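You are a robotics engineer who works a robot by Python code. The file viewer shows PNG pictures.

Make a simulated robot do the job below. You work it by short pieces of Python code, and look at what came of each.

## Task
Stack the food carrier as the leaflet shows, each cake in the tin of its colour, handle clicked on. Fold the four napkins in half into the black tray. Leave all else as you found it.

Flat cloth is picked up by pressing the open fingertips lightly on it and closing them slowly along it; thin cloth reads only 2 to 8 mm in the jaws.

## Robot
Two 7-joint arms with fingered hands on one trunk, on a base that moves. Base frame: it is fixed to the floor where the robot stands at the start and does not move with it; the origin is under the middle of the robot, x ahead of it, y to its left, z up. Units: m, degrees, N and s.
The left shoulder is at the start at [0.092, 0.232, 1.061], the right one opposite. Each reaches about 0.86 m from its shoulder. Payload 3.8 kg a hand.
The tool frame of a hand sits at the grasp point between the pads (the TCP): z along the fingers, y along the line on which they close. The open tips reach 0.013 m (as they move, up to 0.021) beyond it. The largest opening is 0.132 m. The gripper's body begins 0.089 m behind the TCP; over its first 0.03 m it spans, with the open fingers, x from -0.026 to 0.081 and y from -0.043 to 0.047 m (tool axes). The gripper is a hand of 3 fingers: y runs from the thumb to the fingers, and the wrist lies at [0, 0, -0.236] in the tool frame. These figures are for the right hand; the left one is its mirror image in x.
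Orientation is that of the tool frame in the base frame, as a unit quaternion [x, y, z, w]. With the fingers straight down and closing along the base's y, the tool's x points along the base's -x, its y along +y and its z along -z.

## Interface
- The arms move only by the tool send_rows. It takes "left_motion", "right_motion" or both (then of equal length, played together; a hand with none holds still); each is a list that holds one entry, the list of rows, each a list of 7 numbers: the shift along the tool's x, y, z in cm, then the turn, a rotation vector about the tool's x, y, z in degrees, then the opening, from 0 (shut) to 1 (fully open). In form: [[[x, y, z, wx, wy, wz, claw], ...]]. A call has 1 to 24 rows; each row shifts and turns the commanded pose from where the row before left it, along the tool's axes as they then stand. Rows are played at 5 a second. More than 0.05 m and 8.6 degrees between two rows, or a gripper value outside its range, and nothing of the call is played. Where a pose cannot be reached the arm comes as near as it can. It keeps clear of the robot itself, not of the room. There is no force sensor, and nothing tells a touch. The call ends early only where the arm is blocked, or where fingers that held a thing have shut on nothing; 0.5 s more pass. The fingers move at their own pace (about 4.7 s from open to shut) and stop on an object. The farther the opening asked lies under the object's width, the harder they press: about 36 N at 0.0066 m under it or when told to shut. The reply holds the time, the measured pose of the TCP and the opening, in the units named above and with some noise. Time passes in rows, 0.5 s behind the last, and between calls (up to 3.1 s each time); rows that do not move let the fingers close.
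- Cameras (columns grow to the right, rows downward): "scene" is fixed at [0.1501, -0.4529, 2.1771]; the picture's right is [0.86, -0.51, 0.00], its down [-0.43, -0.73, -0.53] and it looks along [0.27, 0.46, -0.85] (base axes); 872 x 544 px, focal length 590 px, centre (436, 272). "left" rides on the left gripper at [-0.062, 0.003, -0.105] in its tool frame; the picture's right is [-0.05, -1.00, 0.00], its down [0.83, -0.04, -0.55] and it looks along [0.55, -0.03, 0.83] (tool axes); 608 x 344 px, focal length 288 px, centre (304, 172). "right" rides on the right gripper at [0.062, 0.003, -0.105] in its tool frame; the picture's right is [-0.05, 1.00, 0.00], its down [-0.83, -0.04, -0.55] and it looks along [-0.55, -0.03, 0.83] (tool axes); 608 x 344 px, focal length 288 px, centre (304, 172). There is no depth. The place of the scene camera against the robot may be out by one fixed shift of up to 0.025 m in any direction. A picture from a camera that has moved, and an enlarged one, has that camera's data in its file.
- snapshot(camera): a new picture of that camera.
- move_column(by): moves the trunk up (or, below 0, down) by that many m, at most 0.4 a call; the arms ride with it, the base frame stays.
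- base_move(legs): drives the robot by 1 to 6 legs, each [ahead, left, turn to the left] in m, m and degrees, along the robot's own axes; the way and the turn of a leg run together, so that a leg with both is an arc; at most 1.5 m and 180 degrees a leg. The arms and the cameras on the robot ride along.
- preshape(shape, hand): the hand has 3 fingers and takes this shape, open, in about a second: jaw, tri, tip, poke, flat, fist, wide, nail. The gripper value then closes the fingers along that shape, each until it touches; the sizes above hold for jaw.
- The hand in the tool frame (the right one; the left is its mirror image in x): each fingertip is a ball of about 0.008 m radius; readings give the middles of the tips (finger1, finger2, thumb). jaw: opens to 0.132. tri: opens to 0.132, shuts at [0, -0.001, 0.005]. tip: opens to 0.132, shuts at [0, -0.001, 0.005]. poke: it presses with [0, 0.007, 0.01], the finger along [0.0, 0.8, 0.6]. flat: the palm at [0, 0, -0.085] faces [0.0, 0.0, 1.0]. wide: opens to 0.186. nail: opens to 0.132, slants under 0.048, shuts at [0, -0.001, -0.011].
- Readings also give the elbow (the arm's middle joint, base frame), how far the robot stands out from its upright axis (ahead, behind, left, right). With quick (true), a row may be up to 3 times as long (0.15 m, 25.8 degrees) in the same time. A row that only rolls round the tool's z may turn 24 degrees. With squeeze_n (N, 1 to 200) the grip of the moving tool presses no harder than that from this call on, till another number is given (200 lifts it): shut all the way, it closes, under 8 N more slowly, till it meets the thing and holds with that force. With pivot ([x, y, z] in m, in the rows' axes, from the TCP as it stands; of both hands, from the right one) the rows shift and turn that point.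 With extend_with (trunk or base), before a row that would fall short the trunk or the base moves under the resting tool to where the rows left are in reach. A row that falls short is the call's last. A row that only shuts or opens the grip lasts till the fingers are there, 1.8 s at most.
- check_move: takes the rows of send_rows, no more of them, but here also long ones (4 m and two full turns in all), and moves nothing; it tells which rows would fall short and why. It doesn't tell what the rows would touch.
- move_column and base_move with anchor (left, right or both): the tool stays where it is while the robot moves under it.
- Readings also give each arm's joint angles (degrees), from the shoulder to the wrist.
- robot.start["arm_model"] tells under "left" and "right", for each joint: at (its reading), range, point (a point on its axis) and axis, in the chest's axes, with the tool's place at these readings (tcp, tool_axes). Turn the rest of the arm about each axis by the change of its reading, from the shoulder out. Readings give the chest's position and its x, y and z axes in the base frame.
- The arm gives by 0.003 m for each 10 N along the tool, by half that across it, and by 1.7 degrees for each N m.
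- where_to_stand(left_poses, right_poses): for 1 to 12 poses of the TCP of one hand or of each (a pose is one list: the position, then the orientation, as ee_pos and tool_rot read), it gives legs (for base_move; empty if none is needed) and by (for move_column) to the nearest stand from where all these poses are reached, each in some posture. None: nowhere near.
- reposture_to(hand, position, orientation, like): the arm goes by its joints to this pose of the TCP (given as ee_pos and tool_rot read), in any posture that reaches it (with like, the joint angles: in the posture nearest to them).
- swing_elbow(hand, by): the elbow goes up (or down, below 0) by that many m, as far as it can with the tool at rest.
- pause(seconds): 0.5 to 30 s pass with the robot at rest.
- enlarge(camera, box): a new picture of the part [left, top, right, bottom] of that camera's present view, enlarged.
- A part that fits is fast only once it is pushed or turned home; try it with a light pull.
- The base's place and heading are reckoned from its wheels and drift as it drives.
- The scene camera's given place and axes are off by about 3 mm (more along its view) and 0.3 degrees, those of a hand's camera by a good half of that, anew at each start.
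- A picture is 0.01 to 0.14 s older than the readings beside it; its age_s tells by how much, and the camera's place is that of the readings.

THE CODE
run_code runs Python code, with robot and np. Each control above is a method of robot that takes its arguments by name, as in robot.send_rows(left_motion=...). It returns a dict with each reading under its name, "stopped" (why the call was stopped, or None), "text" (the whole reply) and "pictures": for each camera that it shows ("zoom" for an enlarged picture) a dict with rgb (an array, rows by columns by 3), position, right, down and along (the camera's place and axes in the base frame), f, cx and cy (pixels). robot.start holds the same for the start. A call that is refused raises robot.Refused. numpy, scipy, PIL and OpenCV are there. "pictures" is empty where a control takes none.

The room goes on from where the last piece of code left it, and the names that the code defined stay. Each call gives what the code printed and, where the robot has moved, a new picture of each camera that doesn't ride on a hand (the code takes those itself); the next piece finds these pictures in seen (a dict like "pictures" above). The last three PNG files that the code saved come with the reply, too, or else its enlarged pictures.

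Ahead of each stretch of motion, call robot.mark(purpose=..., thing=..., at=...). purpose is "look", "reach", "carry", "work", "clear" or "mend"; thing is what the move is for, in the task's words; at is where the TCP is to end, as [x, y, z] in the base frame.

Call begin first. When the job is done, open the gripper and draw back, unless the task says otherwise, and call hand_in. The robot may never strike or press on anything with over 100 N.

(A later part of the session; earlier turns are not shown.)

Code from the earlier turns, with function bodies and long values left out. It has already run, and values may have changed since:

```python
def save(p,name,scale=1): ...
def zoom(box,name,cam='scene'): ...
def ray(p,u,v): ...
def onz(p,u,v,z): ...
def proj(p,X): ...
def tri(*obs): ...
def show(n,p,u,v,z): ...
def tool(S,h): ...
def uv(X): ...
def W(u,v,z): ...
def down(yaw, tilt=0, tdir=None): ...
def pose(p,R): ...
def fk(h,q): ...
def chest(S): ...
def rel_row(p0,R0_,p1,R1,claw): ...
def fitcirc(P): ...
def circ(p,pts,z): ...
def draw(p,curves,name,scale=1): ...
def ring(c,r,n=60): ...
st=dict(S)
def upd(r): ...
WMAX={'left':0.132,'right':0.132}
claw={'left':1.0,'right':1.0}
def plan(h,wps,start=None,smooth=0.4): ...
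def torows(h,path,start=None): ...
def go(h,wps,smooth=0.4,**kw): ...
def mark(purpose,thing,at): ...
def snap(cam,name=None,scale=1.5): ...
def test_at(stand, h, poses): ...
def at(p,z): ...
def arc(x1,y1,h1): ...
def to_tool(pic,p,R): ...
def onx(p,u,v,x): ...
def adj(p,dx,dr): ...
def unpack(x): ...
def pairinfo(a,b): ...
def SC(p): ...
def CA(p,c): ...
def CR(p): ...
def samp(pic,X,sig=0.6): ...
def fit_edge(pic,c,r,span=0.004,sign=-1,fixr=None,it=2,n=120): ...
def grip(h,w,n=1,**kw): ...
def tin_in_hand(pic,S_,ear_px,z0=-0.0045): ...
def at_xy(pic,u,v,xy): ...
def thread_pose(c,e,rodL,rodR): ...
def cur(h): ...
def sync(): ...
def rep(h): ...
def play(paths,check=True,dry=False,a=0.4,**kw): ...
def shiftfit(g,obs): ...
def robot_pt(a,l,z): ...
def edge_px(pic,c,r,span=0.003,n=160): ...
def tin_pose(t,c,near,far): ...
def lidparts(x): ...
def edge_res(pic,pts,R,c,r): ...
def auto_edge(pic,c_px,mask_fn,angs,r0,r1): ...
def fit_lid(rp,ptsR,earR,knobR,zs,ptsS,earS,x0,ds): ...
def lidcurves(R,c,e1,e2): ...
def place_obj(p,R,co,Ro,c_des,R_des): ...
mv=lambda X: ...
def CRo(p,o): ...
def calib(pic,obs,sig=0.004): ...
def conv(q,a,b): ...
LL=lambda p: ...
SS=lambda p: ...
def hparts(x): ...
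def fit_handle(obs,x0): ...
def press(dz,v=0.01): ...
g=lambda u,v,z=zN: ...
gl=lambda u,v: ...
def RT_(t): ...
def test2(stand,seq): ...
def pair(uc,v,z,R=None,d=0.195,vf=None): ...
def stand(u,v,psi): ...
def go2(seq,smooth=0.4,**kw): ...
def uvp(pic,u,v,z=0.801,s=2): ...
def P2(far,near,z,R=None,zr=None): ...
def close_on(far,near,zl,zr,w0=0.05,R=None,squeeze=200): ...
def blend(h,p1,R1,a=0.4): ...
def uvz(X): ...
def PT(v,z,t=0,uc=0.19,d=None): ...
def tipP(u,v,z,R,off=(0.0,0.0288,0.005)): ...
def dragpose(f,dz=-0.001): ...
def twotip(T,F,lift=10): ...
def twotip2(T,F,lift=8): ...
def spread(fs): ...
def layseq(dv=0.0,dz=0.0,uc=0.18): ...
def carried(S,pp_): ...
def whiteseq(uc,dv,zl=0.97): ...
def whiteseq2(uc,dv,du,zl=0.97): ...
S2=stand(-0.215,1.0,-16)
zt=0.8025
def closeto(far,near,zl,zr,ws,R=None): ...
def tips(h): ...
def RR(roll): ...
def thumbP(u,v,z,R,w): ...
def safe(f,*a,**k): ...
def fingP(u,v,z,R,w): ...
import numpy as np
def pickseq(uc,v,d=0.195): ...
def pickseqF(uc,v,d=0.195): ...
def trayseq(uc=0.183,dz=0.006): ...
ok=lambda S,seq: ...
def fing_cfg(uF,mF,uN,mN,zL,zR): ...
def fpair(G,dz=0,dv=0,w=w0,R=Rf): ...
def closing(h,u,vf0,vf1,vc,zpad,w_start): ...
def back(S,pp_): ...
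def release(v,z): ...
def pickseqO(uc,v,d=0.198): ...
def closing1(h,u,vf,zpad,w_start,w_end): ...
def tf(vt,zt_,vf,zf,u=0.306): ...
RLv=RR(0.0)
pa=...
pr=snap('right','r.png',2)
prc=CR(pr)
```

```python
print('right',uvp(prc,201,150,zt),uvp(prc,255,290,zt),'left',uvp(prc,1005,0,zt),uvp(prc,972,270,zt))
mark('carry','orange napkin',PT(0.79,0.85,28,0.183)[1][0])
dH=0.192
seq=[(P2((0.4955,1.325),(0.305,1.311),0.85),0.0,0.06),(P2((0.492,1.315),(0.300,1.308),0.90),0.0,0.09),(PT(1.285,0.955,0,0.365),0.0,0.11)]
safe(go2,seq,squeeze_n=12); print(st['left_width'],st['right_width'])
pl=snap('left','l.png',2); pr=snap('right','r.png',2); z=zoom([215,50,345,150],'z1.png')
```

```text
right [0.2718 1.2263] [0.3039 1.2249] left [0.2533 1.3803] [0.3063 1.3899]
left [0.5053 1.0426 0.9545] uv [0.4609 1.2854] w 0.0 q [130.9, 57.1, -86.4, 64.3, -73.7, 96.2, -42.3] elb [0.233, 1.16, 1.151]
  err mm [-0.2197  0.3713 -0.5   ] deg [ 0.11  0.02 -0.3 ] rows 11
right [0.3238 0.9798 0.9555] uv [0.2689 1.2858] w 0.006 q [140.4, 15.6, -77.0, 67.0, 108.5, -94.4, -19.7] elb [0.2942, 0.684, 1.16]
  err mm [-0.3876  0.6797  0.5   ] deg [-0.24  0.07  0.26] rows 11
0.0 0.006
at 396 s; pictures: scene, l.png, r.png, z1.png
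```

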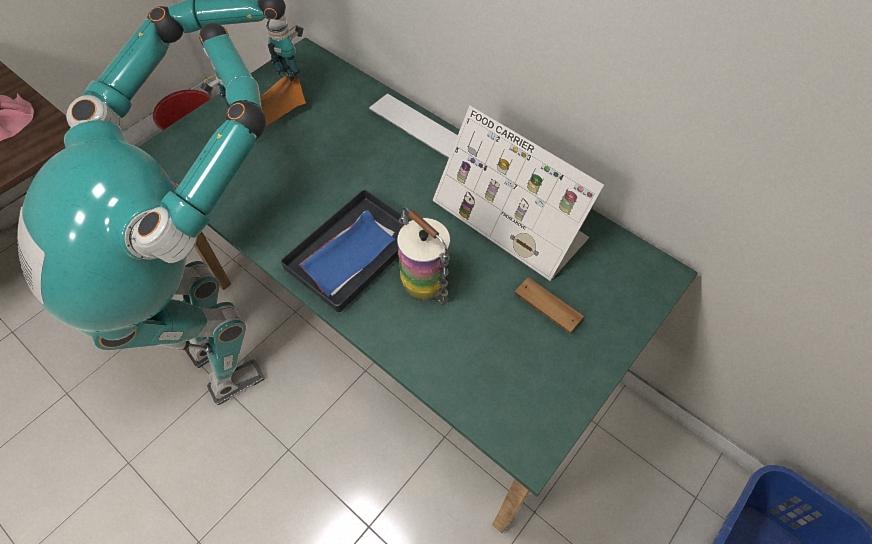

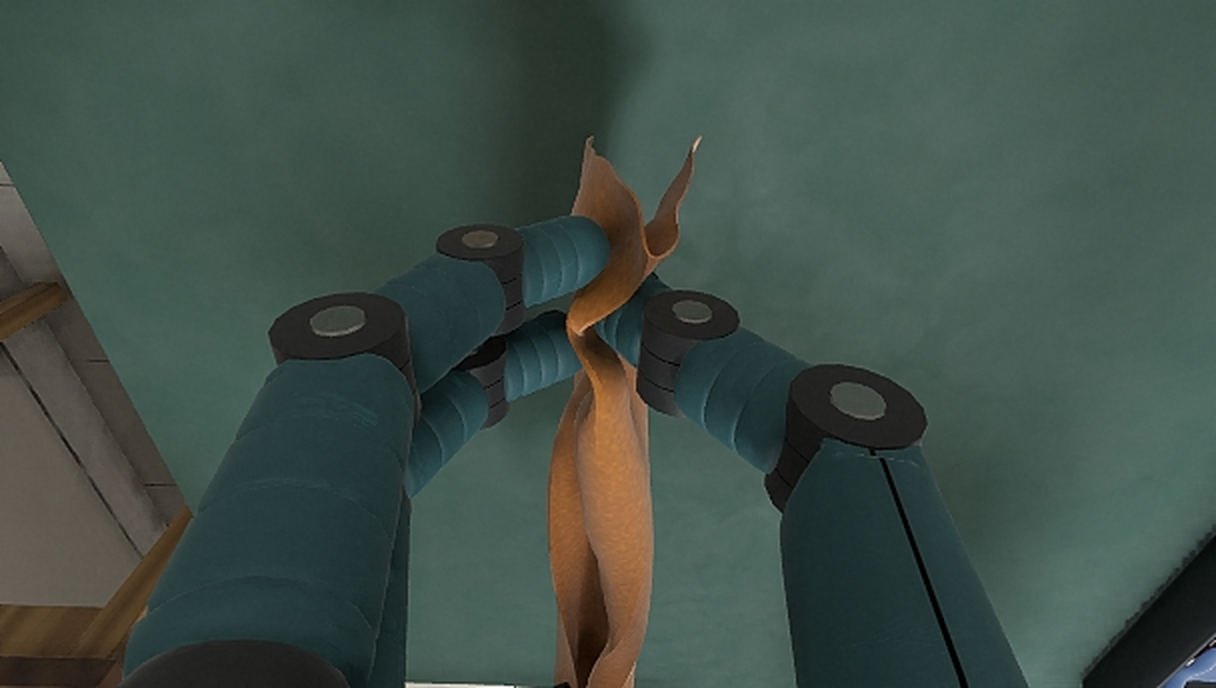

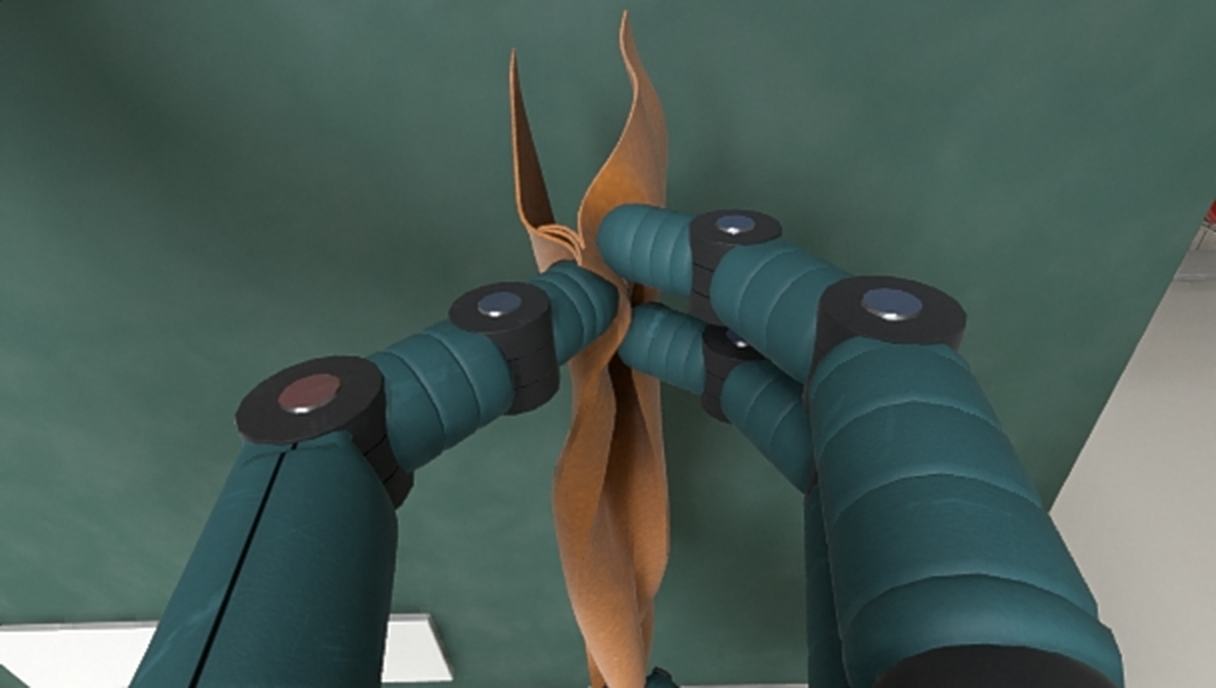

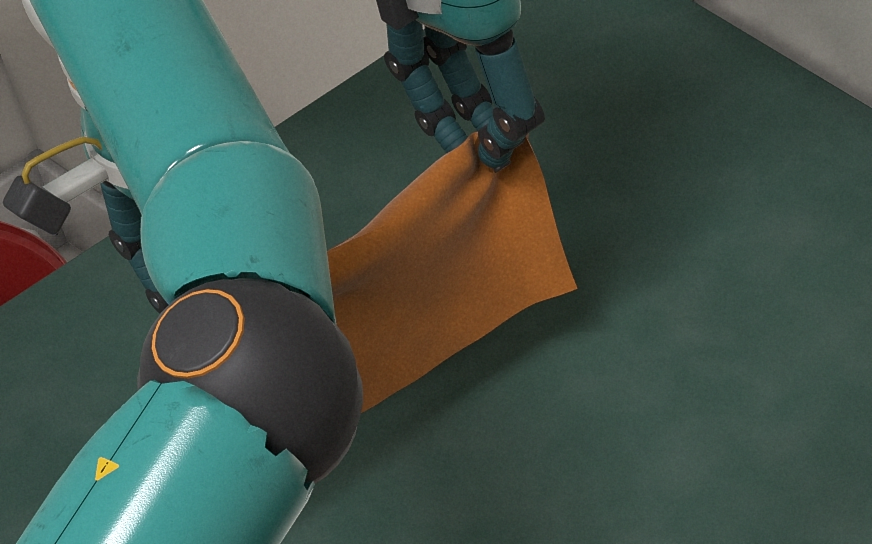

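```python
print(st['clock'],st['left_width'],st['right_width'],st['robot x, y, heading'])
dH=0.192
hv=carried(S2,PT(0.85,0.975,0,0.20)); print([uvz(x[0]) for x in hv],arc(*S2))
mark('carry','orange napkin',PT(0.85,0.975,0,0.20)[1][0])
go2([(hv,0.0,0.16)],squeeze_n=12)
upd(robot.base_move(legs=[arc(*S2)])); sync(); print(st['robot x, y, heading'],S2); rep('left'); rep('right')
uc=0.183
go2([(PT(0.77,0.975,5,0.187),0.0,0.14),(PT(0.715,0.957,14,uc),0.0,0.12)])
pl=snap('left','l.png',2); pr=snap('right','r.png',2)
```

```text
395.4 0.0 0.006 [-0.0961, 0.7578, 7.0]
[array([0.3192, 1.0984, 0.975 ]), array([0.1276, 1.0857, 0.975 ])] [0.038262972117338874, -0.21120061205178756, -3.810736006875846]
left [0.4331 0.8191 0.9754] uv [0.3193 1.0981] w 0.0 q [138.9, 39.8, -83.7, 76.3, -68.0, 94.2, -7.3] elb [0.2608, 1.0601, 1.1801]
  err mm [ 0.2124 -0.2879  0.4   ] deg [ 0.22  0.05 -0.16] rows 10
right [0.2554 0.7448 0.9744] uv [0.127  1.0863] w 0.006 q [135.1, 57.4, -68.6, 123.6, 117.6, -93.4, -7.1] elb [0.311, 0.4531, 1.179]
  err mm [-0.7507  0.4325 -0.6   ] deg [ 0.    0.   -0.16] rows 10
[-0.0423, 0.5468, 3.2] [np.float64(-0.03924384987373225), np.float64(0.5508696939820363), np.float64(3.189263993124154)]
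left [0.491  0.5755 0.9749] uv [0.2939 0.849 ] w 0.0 q [138.8, 39.9, -83.7, 76.4, -68.1, 94.1, -7.3] elb [0.3351, 0.828, 1.1787]
right [0.3089 0.5134 0.9743] uv [0.1015 0.8502] w 0.006 q [135.1, 57.3, -68.6, 123.5, 117.6, -93.4, -7.1] elb [0.3439, 0.2178, 1.179]
left [0.5211 0.4431 0.9564] uv [0.2788 0.714 ] w 0.0 q [136.1, 25.2, -80.0, 61.8, -71.6, 81.2, -7.2] elb [0.3459, 0.7499, 1.15]
  err mm [ 0.1149 -0.9776 -0.6   ] deg [-0.1   0.03  0.05] rows 8
right [0.3401 0.38   0.9571] uv [0.0871 0.7139] w 0.0057 q [131.2, 73.5, -71.3, 131.6, 111.8, -104.6, -18.2] elb [0.3041, 0.1361, 1.1662]
  err mm [ 0.447  -0.9692  0.1   ] deg [ 0.13 -0.03  0.2 ] rows 8
at 404 s; pictures: scene, l.png, r.png
```

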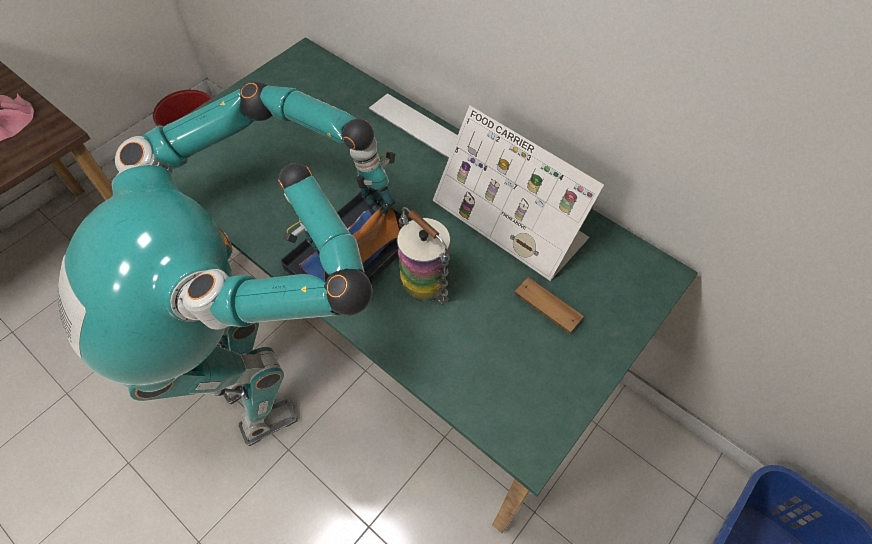

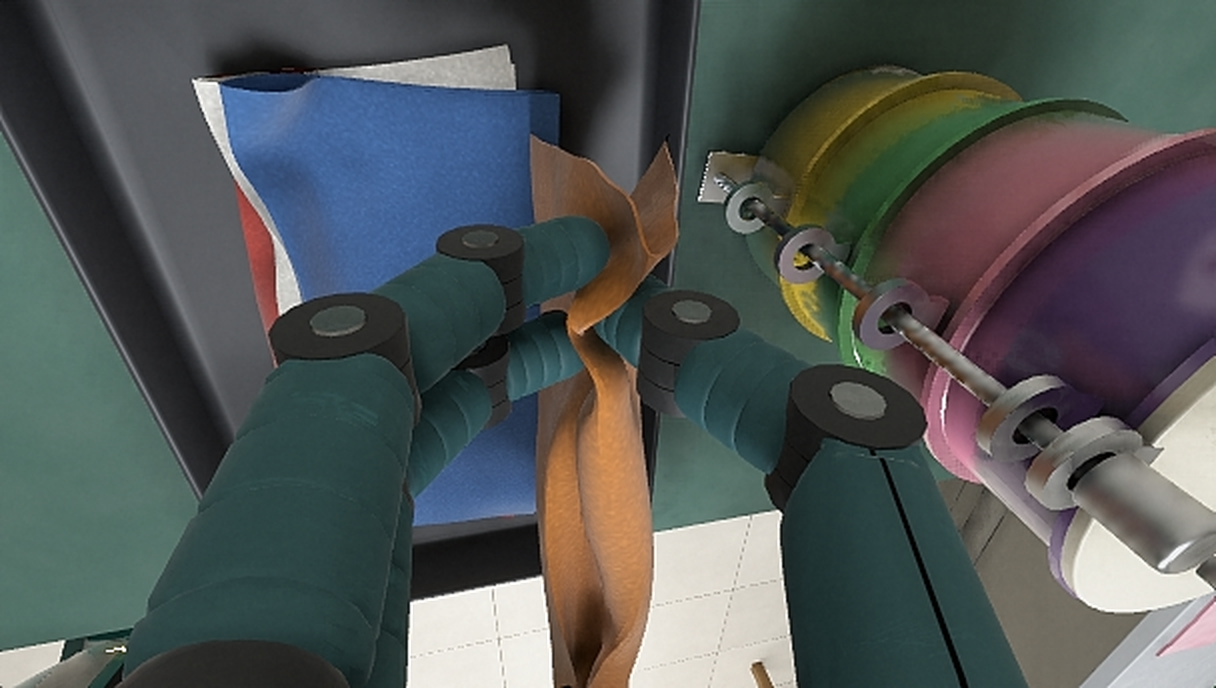

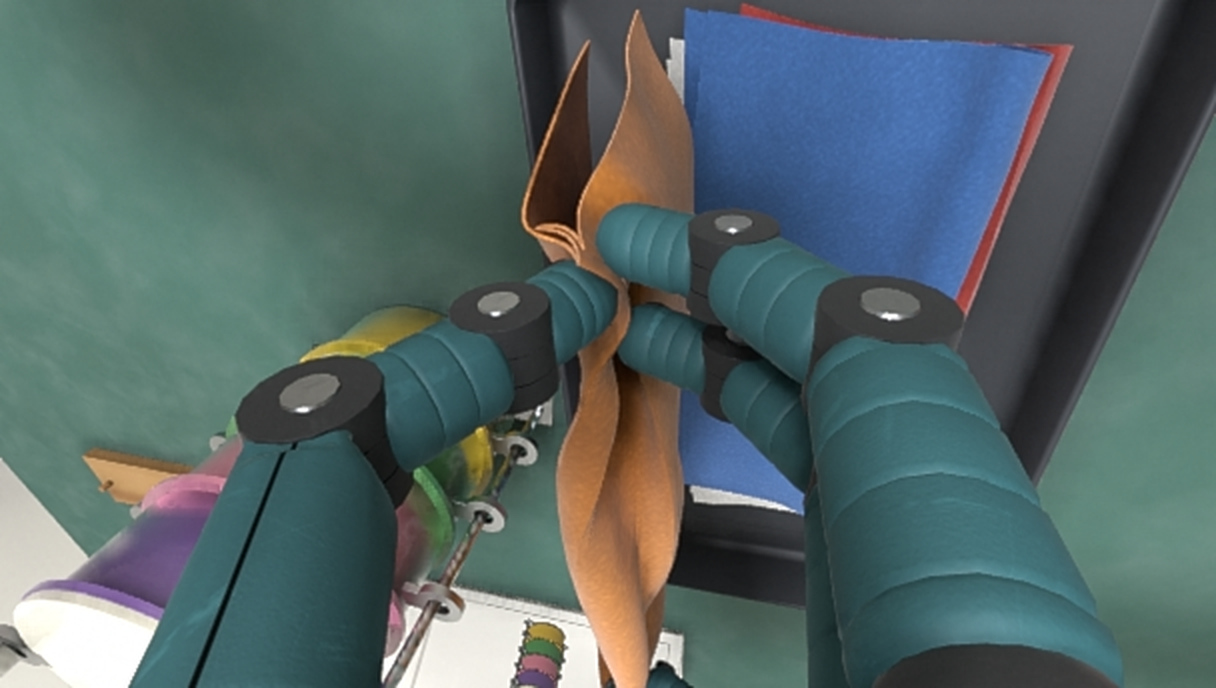

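```python
def PT2(vf,zf,vn,zn,t,uc=0.183):
    R=RT_(t); return ((W(uc+dH/2,vf,zf),R),(W(uc-dH/2,vn,zn),R))
lay=[PT2(0.69,0.937,0.69,0.93,20),PT2(0.683,0.917,0.683,0.907,20),PT2(0.706,0.906,0.706,0.895,22),PT2(0.735,0.888,0.733,0.877,25),PT2(0.763,0.868,0.757,0.858,28),PT2(0.785,0.853,0.777,0.844,28)]
mark('carry','orange napkin',lay[-1][1][0])
safe(go2,[(x,0.0,0.06) for x in lay]); print(st['left_width'],st['right_width'])
pl=snap('left','l.png',2); pr=snap('right','r.png',2)
```

```text
left [0.4981 0.5102 0.853 ] uv [0.2791 0.785 ] w 0.0 q [122.0, 46.8, -84.3, 96.5, -83.3, 54.9, 2.0] elb [0.3451, 0.8869, 1.0969]
  err mm [0.1232 0.0118 0.    ] deg [ 0.33 -0.04 -0.07] rows 18
right [0.3195 0.4387 0.8434] uv [0.0869 0.7761] w 0.0057 q [133.8, 46.3, -94.4, 131.3, 99.3, -97.1, 4.3] elb [0.3689, 0.2751, 1.154]
  err mm [ 0.2258 -0.8243 -0.6   ] deg [ 0.17  0.05 -0.09] rows 18
0.0 0.0057
at 408 s; pictures: scene, l.png, r.png
```

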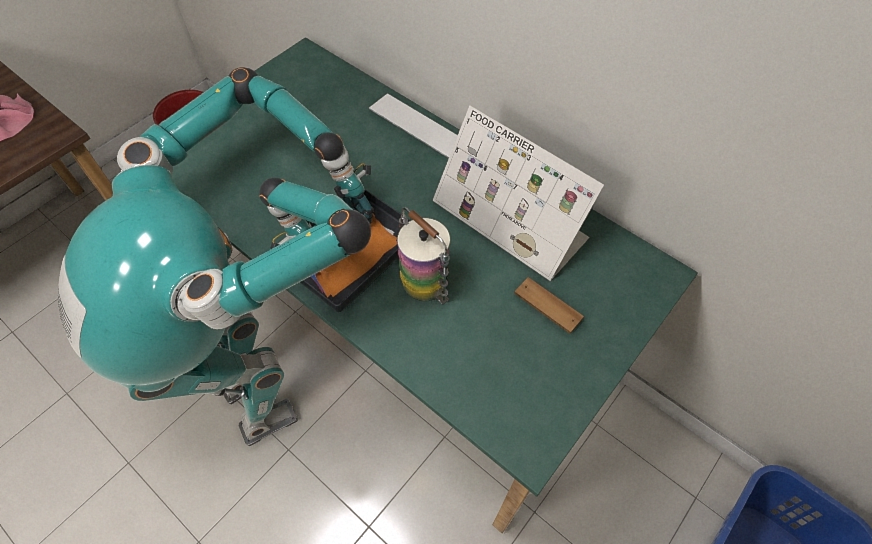

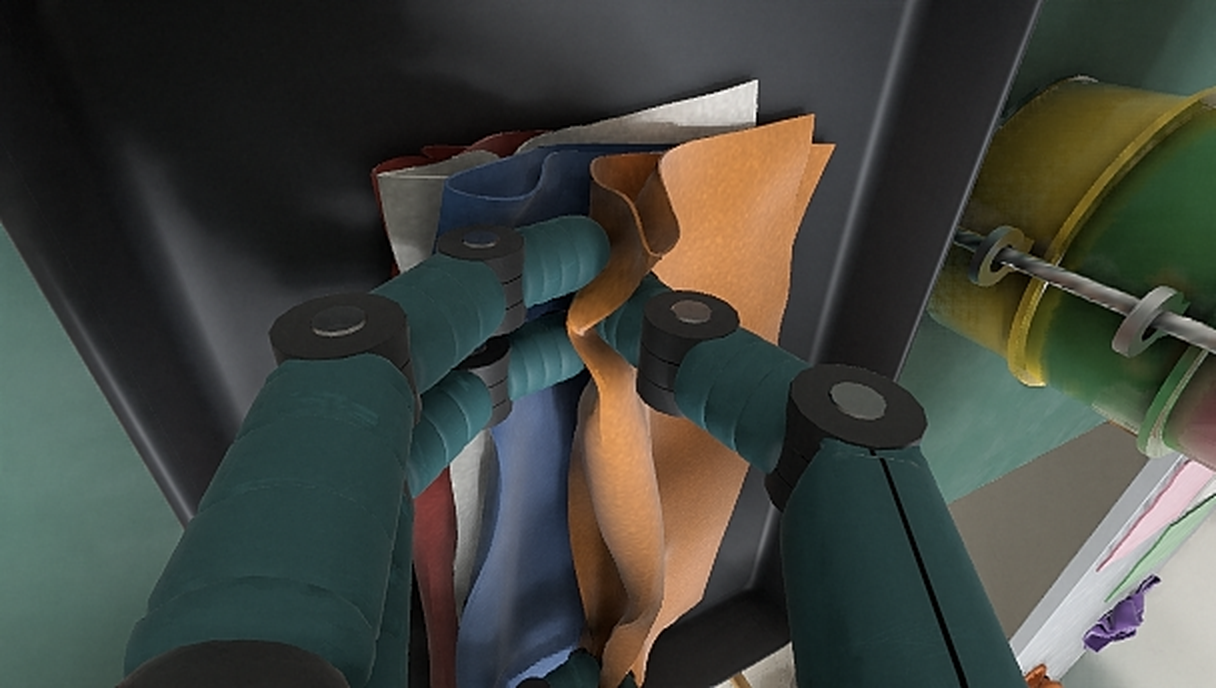

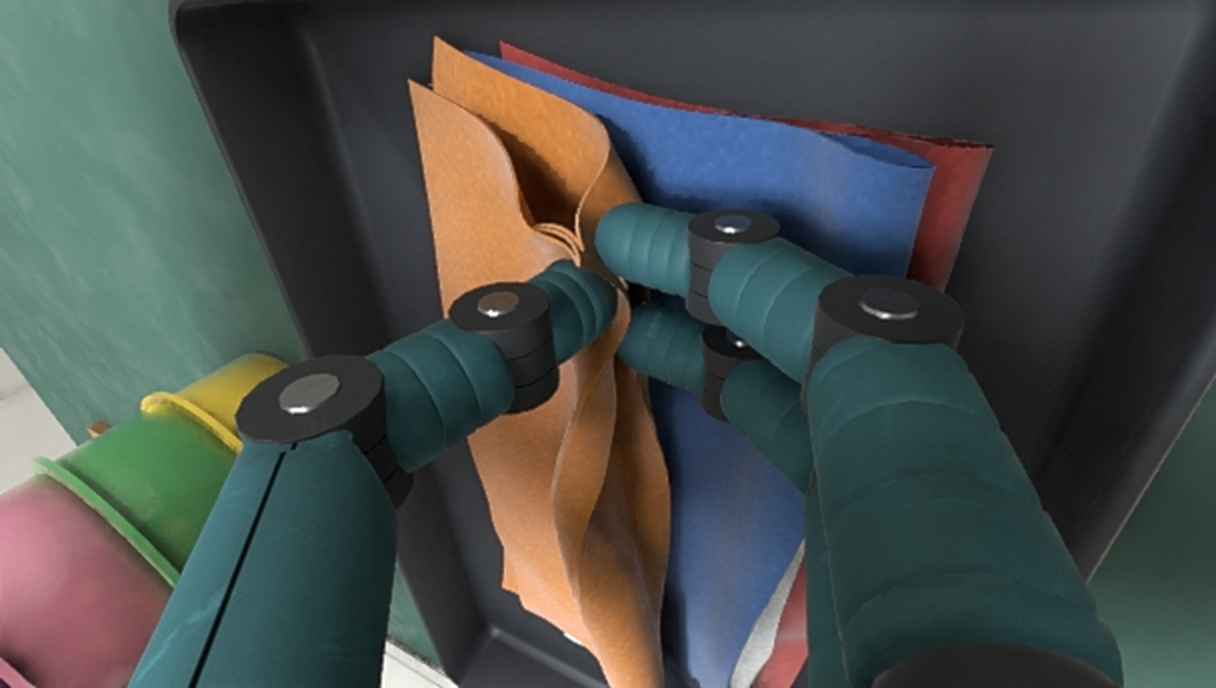

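```python
mark('clear','orange napkin',PT(0.82,0.93,0,uc)[1][0])
A=PT2(0.795,0.854,0.785,0.843,28)
paths={}
for k,h in enumerate(('left','right')):
    pa=plan(h,[(A[k][0],A[k][1],0.0,0.04)],smooth=0.2)
    pa+=[(A[k][0],A[k][1],w/WMAX[h]) for w in (0.014,0.018,0.022,0.026)]
    paths[h]=pa
n=max(len(p) for p in paths.values())
for h in paths: paths[h]=[paths[h][0]]*(n-len(paths[h]))+paths[h]
safe(play,paths)
safe(go2,[(PT2(0.811,0.876,0.803,0.865,24),0.03,0.06),(PT(0.82,0.93,0,uc),0.06,0.14)])
pl=snap('left','l.png',2); pr=snap('right','r.png',2)
```

```text
left [0.4945 0.5193 0.8539] uv [0.2787 0.7947] w 0.0257 q [121.5, 48.7, -83.9, 98.3, -83.1, 54.7, 1.8] elb [0.3411, 0.8971, 1.0969]
  err mm [-0.1899 -0.3326 -0.1   ] deg [-0.06  0.12 -0.12] rows 7
right [0.3168 0.4471 0.8435] uv [0.0872 0.785 ] w 0.0252 q [134.0, 44.2, -94.1, 130.4, 99.7, -97.4, 5.5] elb [0.371, 0.2861, 1.1529]
  err mm [0.1553 0.0202 0.5   ] deg [-0.14 -0.26 -0.14] rows 7
left [0.4867 0.544  0.9292] uv [0.2795 0.8206] w 0.0595 q [136.5, 35.9, -86.0, 77.5, -69.8, 88.5, -3.7] elb [0.3441, 0.8082, 1.1609]
  err mm [ 0.2273  0.7564 -0.8   ] deg [-0.32 -0.17  0.15] rows 8
right [0.3055 0.4799 0.9297] uv [0.0873 0.8197] w 0.059 q [134.7, 64.1, -76.5, 131.6, 114.1, -86.2, -9.4] elb [0.33, 0.183, 1.175]
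  err mm [ 0.3594 -0.2351 -0.3   ] deg [-0.36  0.06  0.15] rows 8
at 413 s; pictures: scene, l.png, r.png
```

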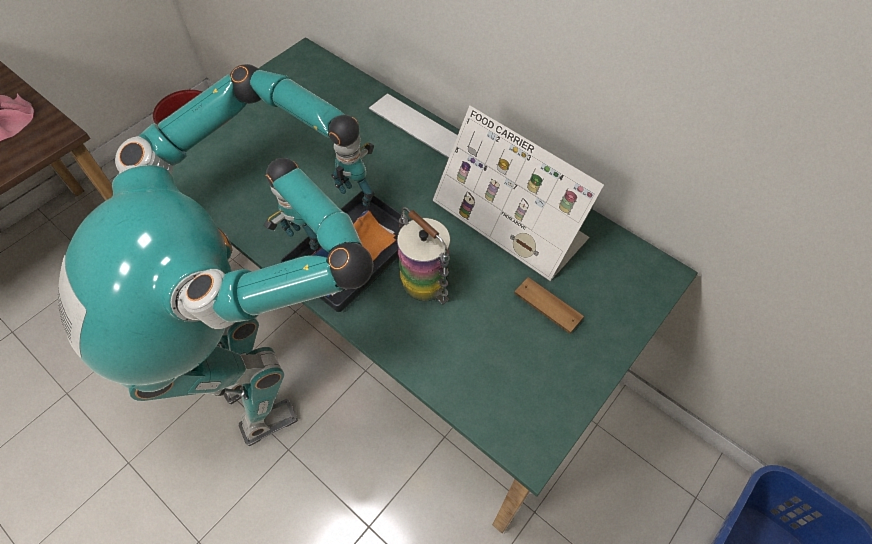

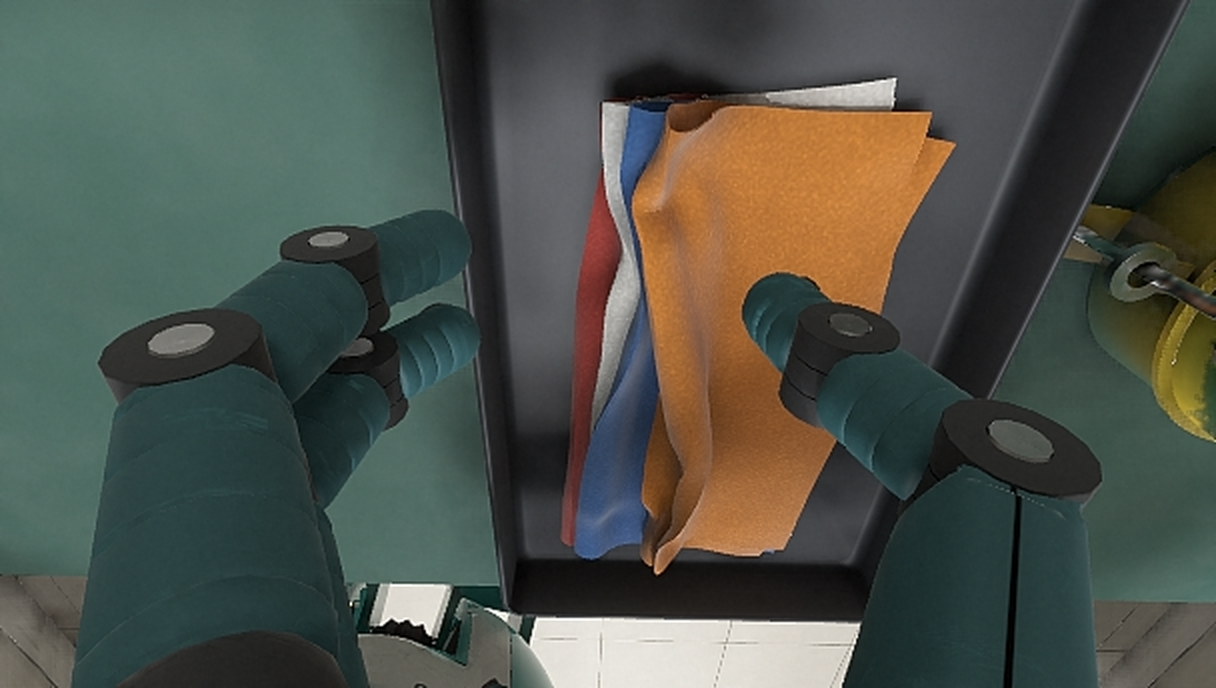

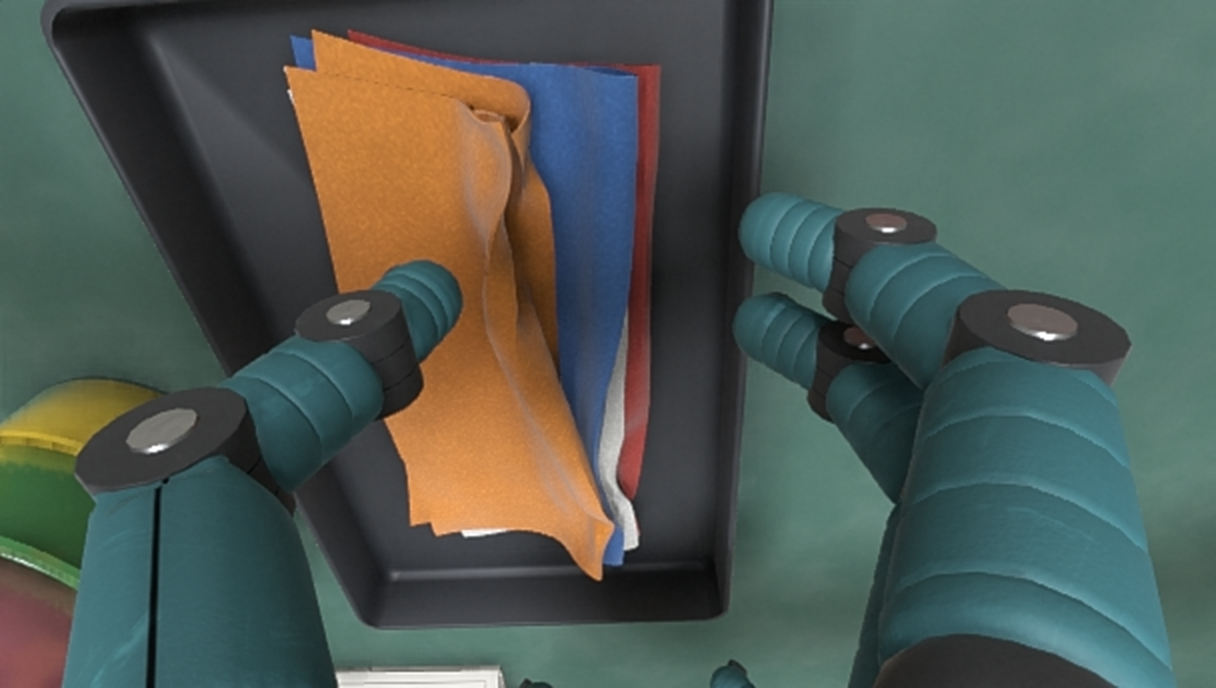

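```python
prc=CR(pr)
for nm,a,b in [('upper near',(787,549),(284,67)),('lower near',(760,557),(313,30)),('upper far',(932,112),(433,534)),('lower far',(957,143),(412,525)),('A near',(659,575),(505,122)),('B near',(641,560),(530,100)),('far fold',(668,112),(600,580)),('far bump',(636,205),(613,525)),('B mid',(643,500),(548,195))]:
    X,e=tri((pl,a[0]/2,a[1]/2),(prc,b[0]/2,b[1]/2)); print(nm,uvz(X),e)
z1=zoom([190,10,350,190],'z1.png','right'); z2=zoom([270,170,410,300],'z2.png','left'); z3=zoom([280,30,420,140],'z3.png','left')
```

```text
upper near [0.0502 0.7018 0.8128] [0.0022, 0.0022]
lower near [0.0394 0.7155 0.8113] [0.0019, 0.0019]
upper far [0.3002 0.7026 0.813 ] [0.0004, 0.0004]
lower far [0.2904 0.6917 0.8148] [0.0008, 0.0008]
A near [0.0659 0.7835 0.8443] [0.002, 0.002]
B near [0.0618 0.7913 0.8326] [0.0011, 0.0011]
far fold [0.3018 0.8021 0.8448] [0.0007, 0.0007]
far bump [0.2682 0.8098 0.8361] [0.0001, 0.0001]
B mid [0.0977 0.7924 0.821 ] [0.0008, 0.0008]
at 413 s; pictures: z1.png, z2.png, z3.png
```

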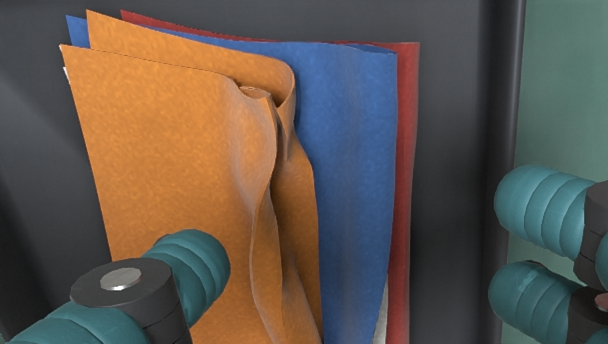

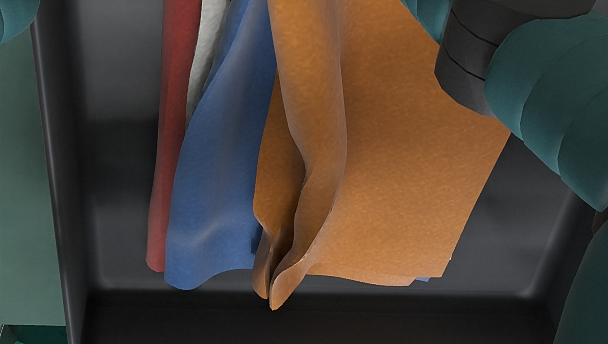

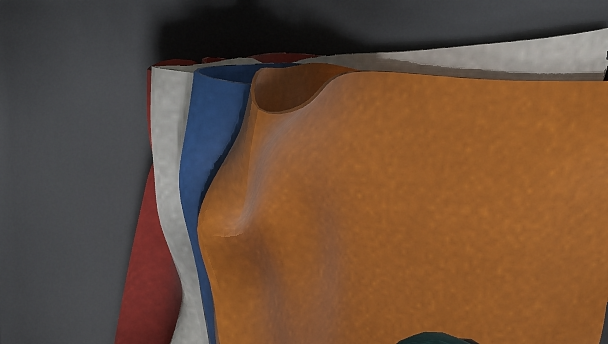

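```python
for nm,a,b in [('A front1',(682,470),(497,235)),('A front2',(670,515),(511,170)),('A front3',(660,400),(517,310)),('B1',(643,500),(548,195)),('B2',(650,440),(555,275))]:
    X,e=tri((pl,a[0]/2,a[1]/2),(prc,b[0]/2,b[1]/2)); print(nm,uvz(X),e)
for z in (0.825,0.84): print(z,[uvp(prc,*q,z).round(4).tolist() for q in [(511,170),(505,205),(497,235),(512,265),(517,310)]])
print('B',[uvp(prc,*q,0.82).round(4).tolist() for q in [(530,150),(548,195),(554,250),(557,330)]])
pts=[W(0.089,0.786,0.82),W(0.113,0.786,0.82),W(0.101,0.728,0.813)]
draw(prc,pts,'r.png',2); draw(pl,pts,'l.png',2)
```

```text
A front1 [0.1151 0.7709 0.815 ] [0.0009, 0.0009]
A front2 [0.0875 0.7783 0.8217] [0.0024, 0.0024]
A front3 [0.1545 0.7793 0.8068] [0.0078, 0.0078]
B1 [0.0977 0.7924 0.821 ] [0.0008, 0.0008]
B2 [0.1349 0.7911 0.8137] [0.0003, 0.0003]
0.825 [[0.0864, 0.7814], [0.0994, 0.7772], [0.1111, 0.7723], [0.1241, 0.7763], [0.1448, 0.7754]]
0.84 [[0.0821, 0.7843], [0.0941, 0.7805], [0.1051, 0.7759], [0.1171, 0.7796], [0.1363, 0.7788]]
B [[0.0809, 0.7884], [0.098, 0.7932], [0.1206, 0.7931], [0.1584, 0.7905]]
at 413 s; pictures: r.png, l.png
```

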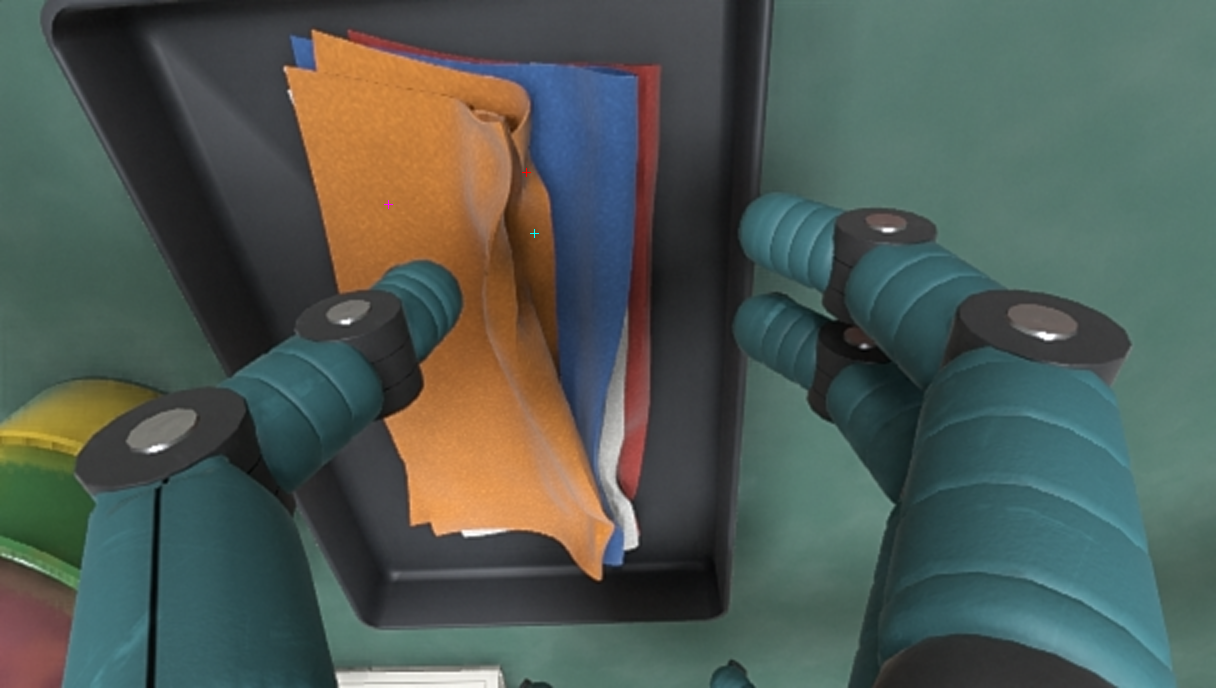

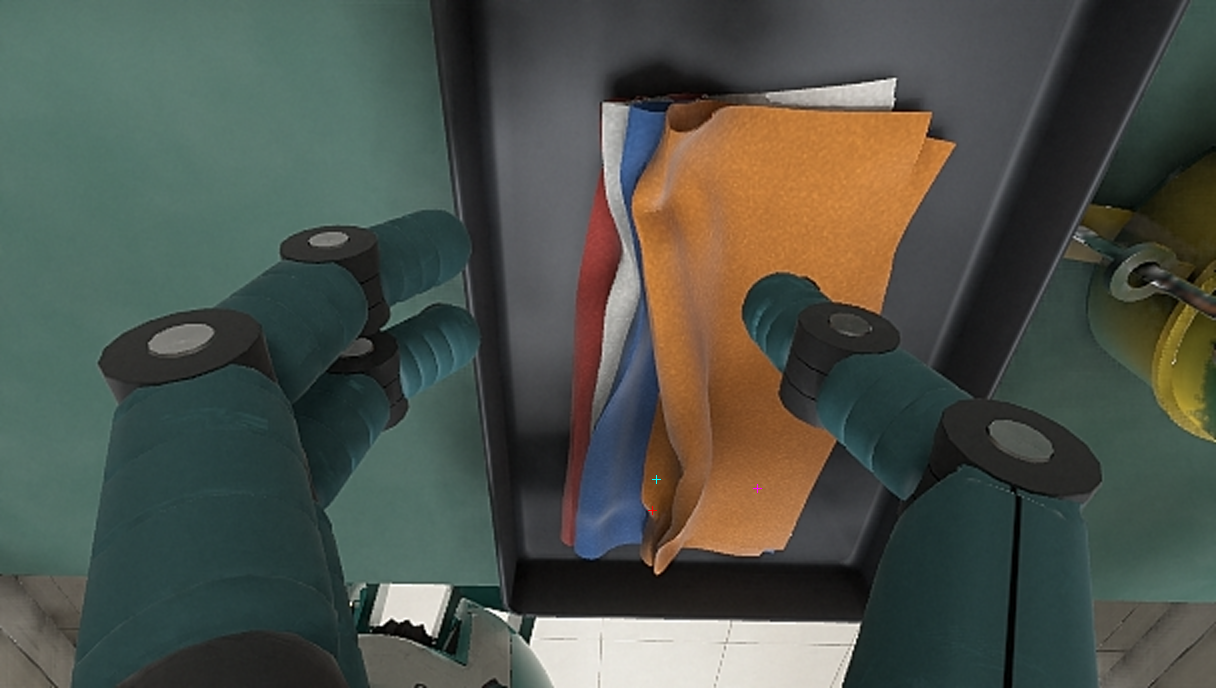

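```python
u0=0.113
way=[tf(0.736,0.868,0.794,0.868,u0),tf(0.733,0.834,0.791,0.834,u0),tf(0.724,0.829,0.782,0.829,u0),tf(0.724,0.8205,0.782,0.8212,u0)]
mark('mend','orange napkin',way[-1][0])
wd=way[0][2]*0.186; print([round(x[2]*0.186,4) for x in way])
safe(go,'right',[(way[0][0],way[0][1],wd,0.1),(way[1][0],way[1][1],wd,0.06),(way[2][0],way[2][1],wd,0.03),(way[3][0],way[3][1],wd,0.02)],smooth=0.2,a=0.0,squeeze_n=12)
print(tips('right'))
pr=snap('right','r.png',2); pl=snap('left','l.png',2)
```

```text
[np.float64(0.041), np.float64(0.041), np.float64(0.041), np.float64(0.041)]
right [0.3518 0.4255 0.8255] uv [0.1131 0.7531] w 0.0416 q [118.6, 72.9, -84.0, 132.3, 96.3, -77.9, -21.2] elb [0.316, 0.1269, 1.113]
  err mm [ 0.191  -0.2174 -0.0146] deg [-0.21 -0.14  0.15] rows 12
[array([0.1008, 0.7812, 0.8216]), array([0.1252, 0.7812, 0.8215]), array([0.1144, 0.7246, 0.8205])]
at 416 s; pictures: scene, r.png, l.png
```

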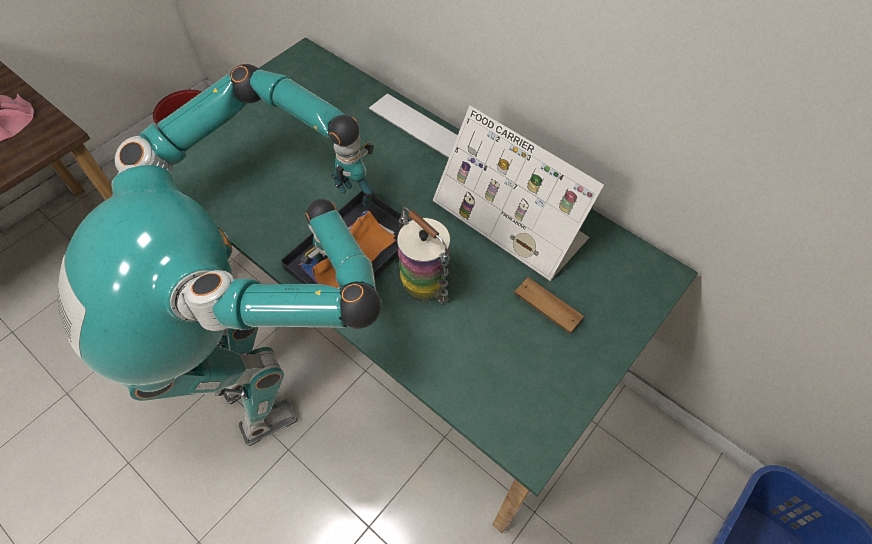

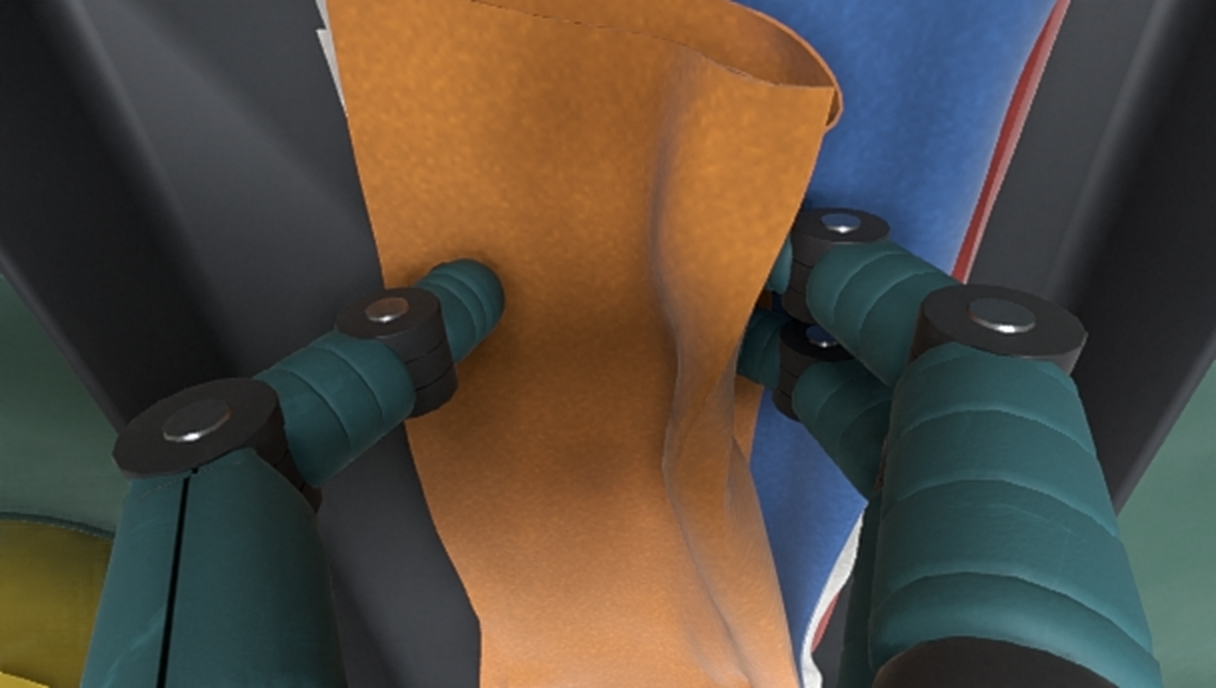

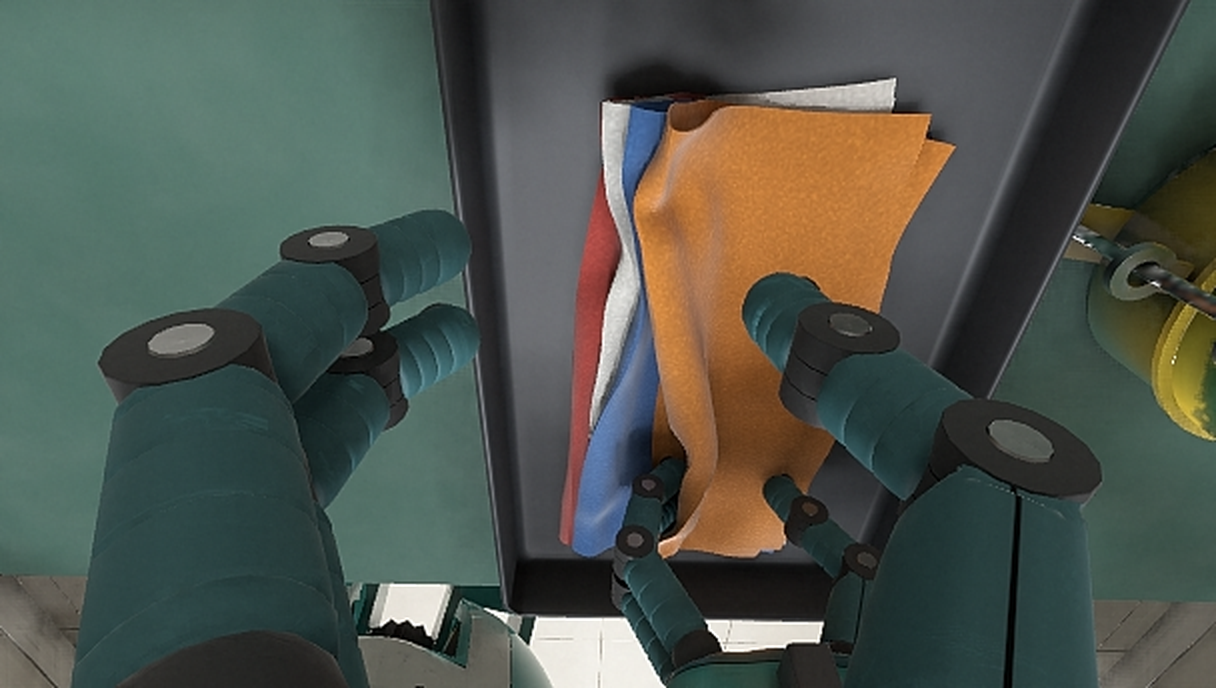

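```python
q=tf(0.724,0.8183,0.782,0.8190,u0)
safe(play,{'right':[(q[0],q[1],claw['right'])]},a=0.0); print(tips('right'))
```

```text
right [0.3519 0.4257 0.8244] uv [0.1133 0.7532] w 0.0419 q [118.5, 72.8, -84.0, 132.3, 96.0, -77.8, -21.1] elb [0.3161, 0.1271, 1.1119]
  err mm [ 0.291  -0.0174  1.0854] deg [-0.21 -0.14  0.15] rows 1
[array([0.101 , 0.7813, 0.8205]), array([0.1254, 0.7814, 0.8204]), array([0.1145, 0.7248, 0.8194])]
at 416 s; pictures: scene
```

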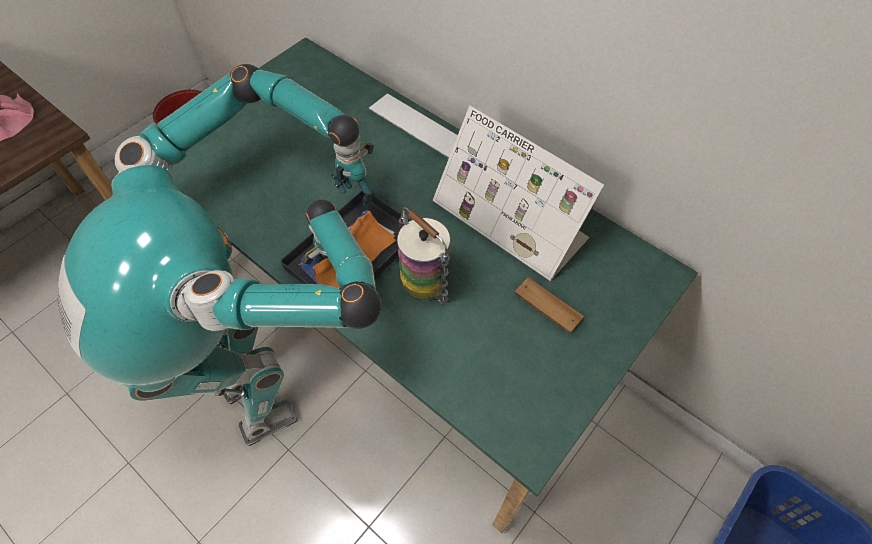

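```python
pa=[tf(0.724,0.8183,0.782+0.004*i,0.8192,u0) for i in range(1,6)]
mark('mend','orange napkin',pa[-1][0])
safe(play,{'right':pa},a=0.0); print(tips('right'))
pr=snap('right','r.png',2); pl=snap('left','l.png',2); z=zoom([270,170,410,300],'z2.png','left')
```

```text
right [0.3489 0.4355 0.8243] uv [0.1137 0.7635] w 0.0642 q [118.8, 70.8, -83.9, 132.3, 95.8, -78.1, -19.1] elb [0.323, 0.136, 1.1119]
  err mm [0.5881 0.3088 0.8876] deg [-0.08 -0.17  0.15] rows 5
[array([0.102 , 0.8009, 0.8195]), array([0.1259, 0.8021, 0.8199]), array([0.1142, 0.7202, 0.8181])]
at 418 s; pictures: scene, r.png, l.png, z2.png
```

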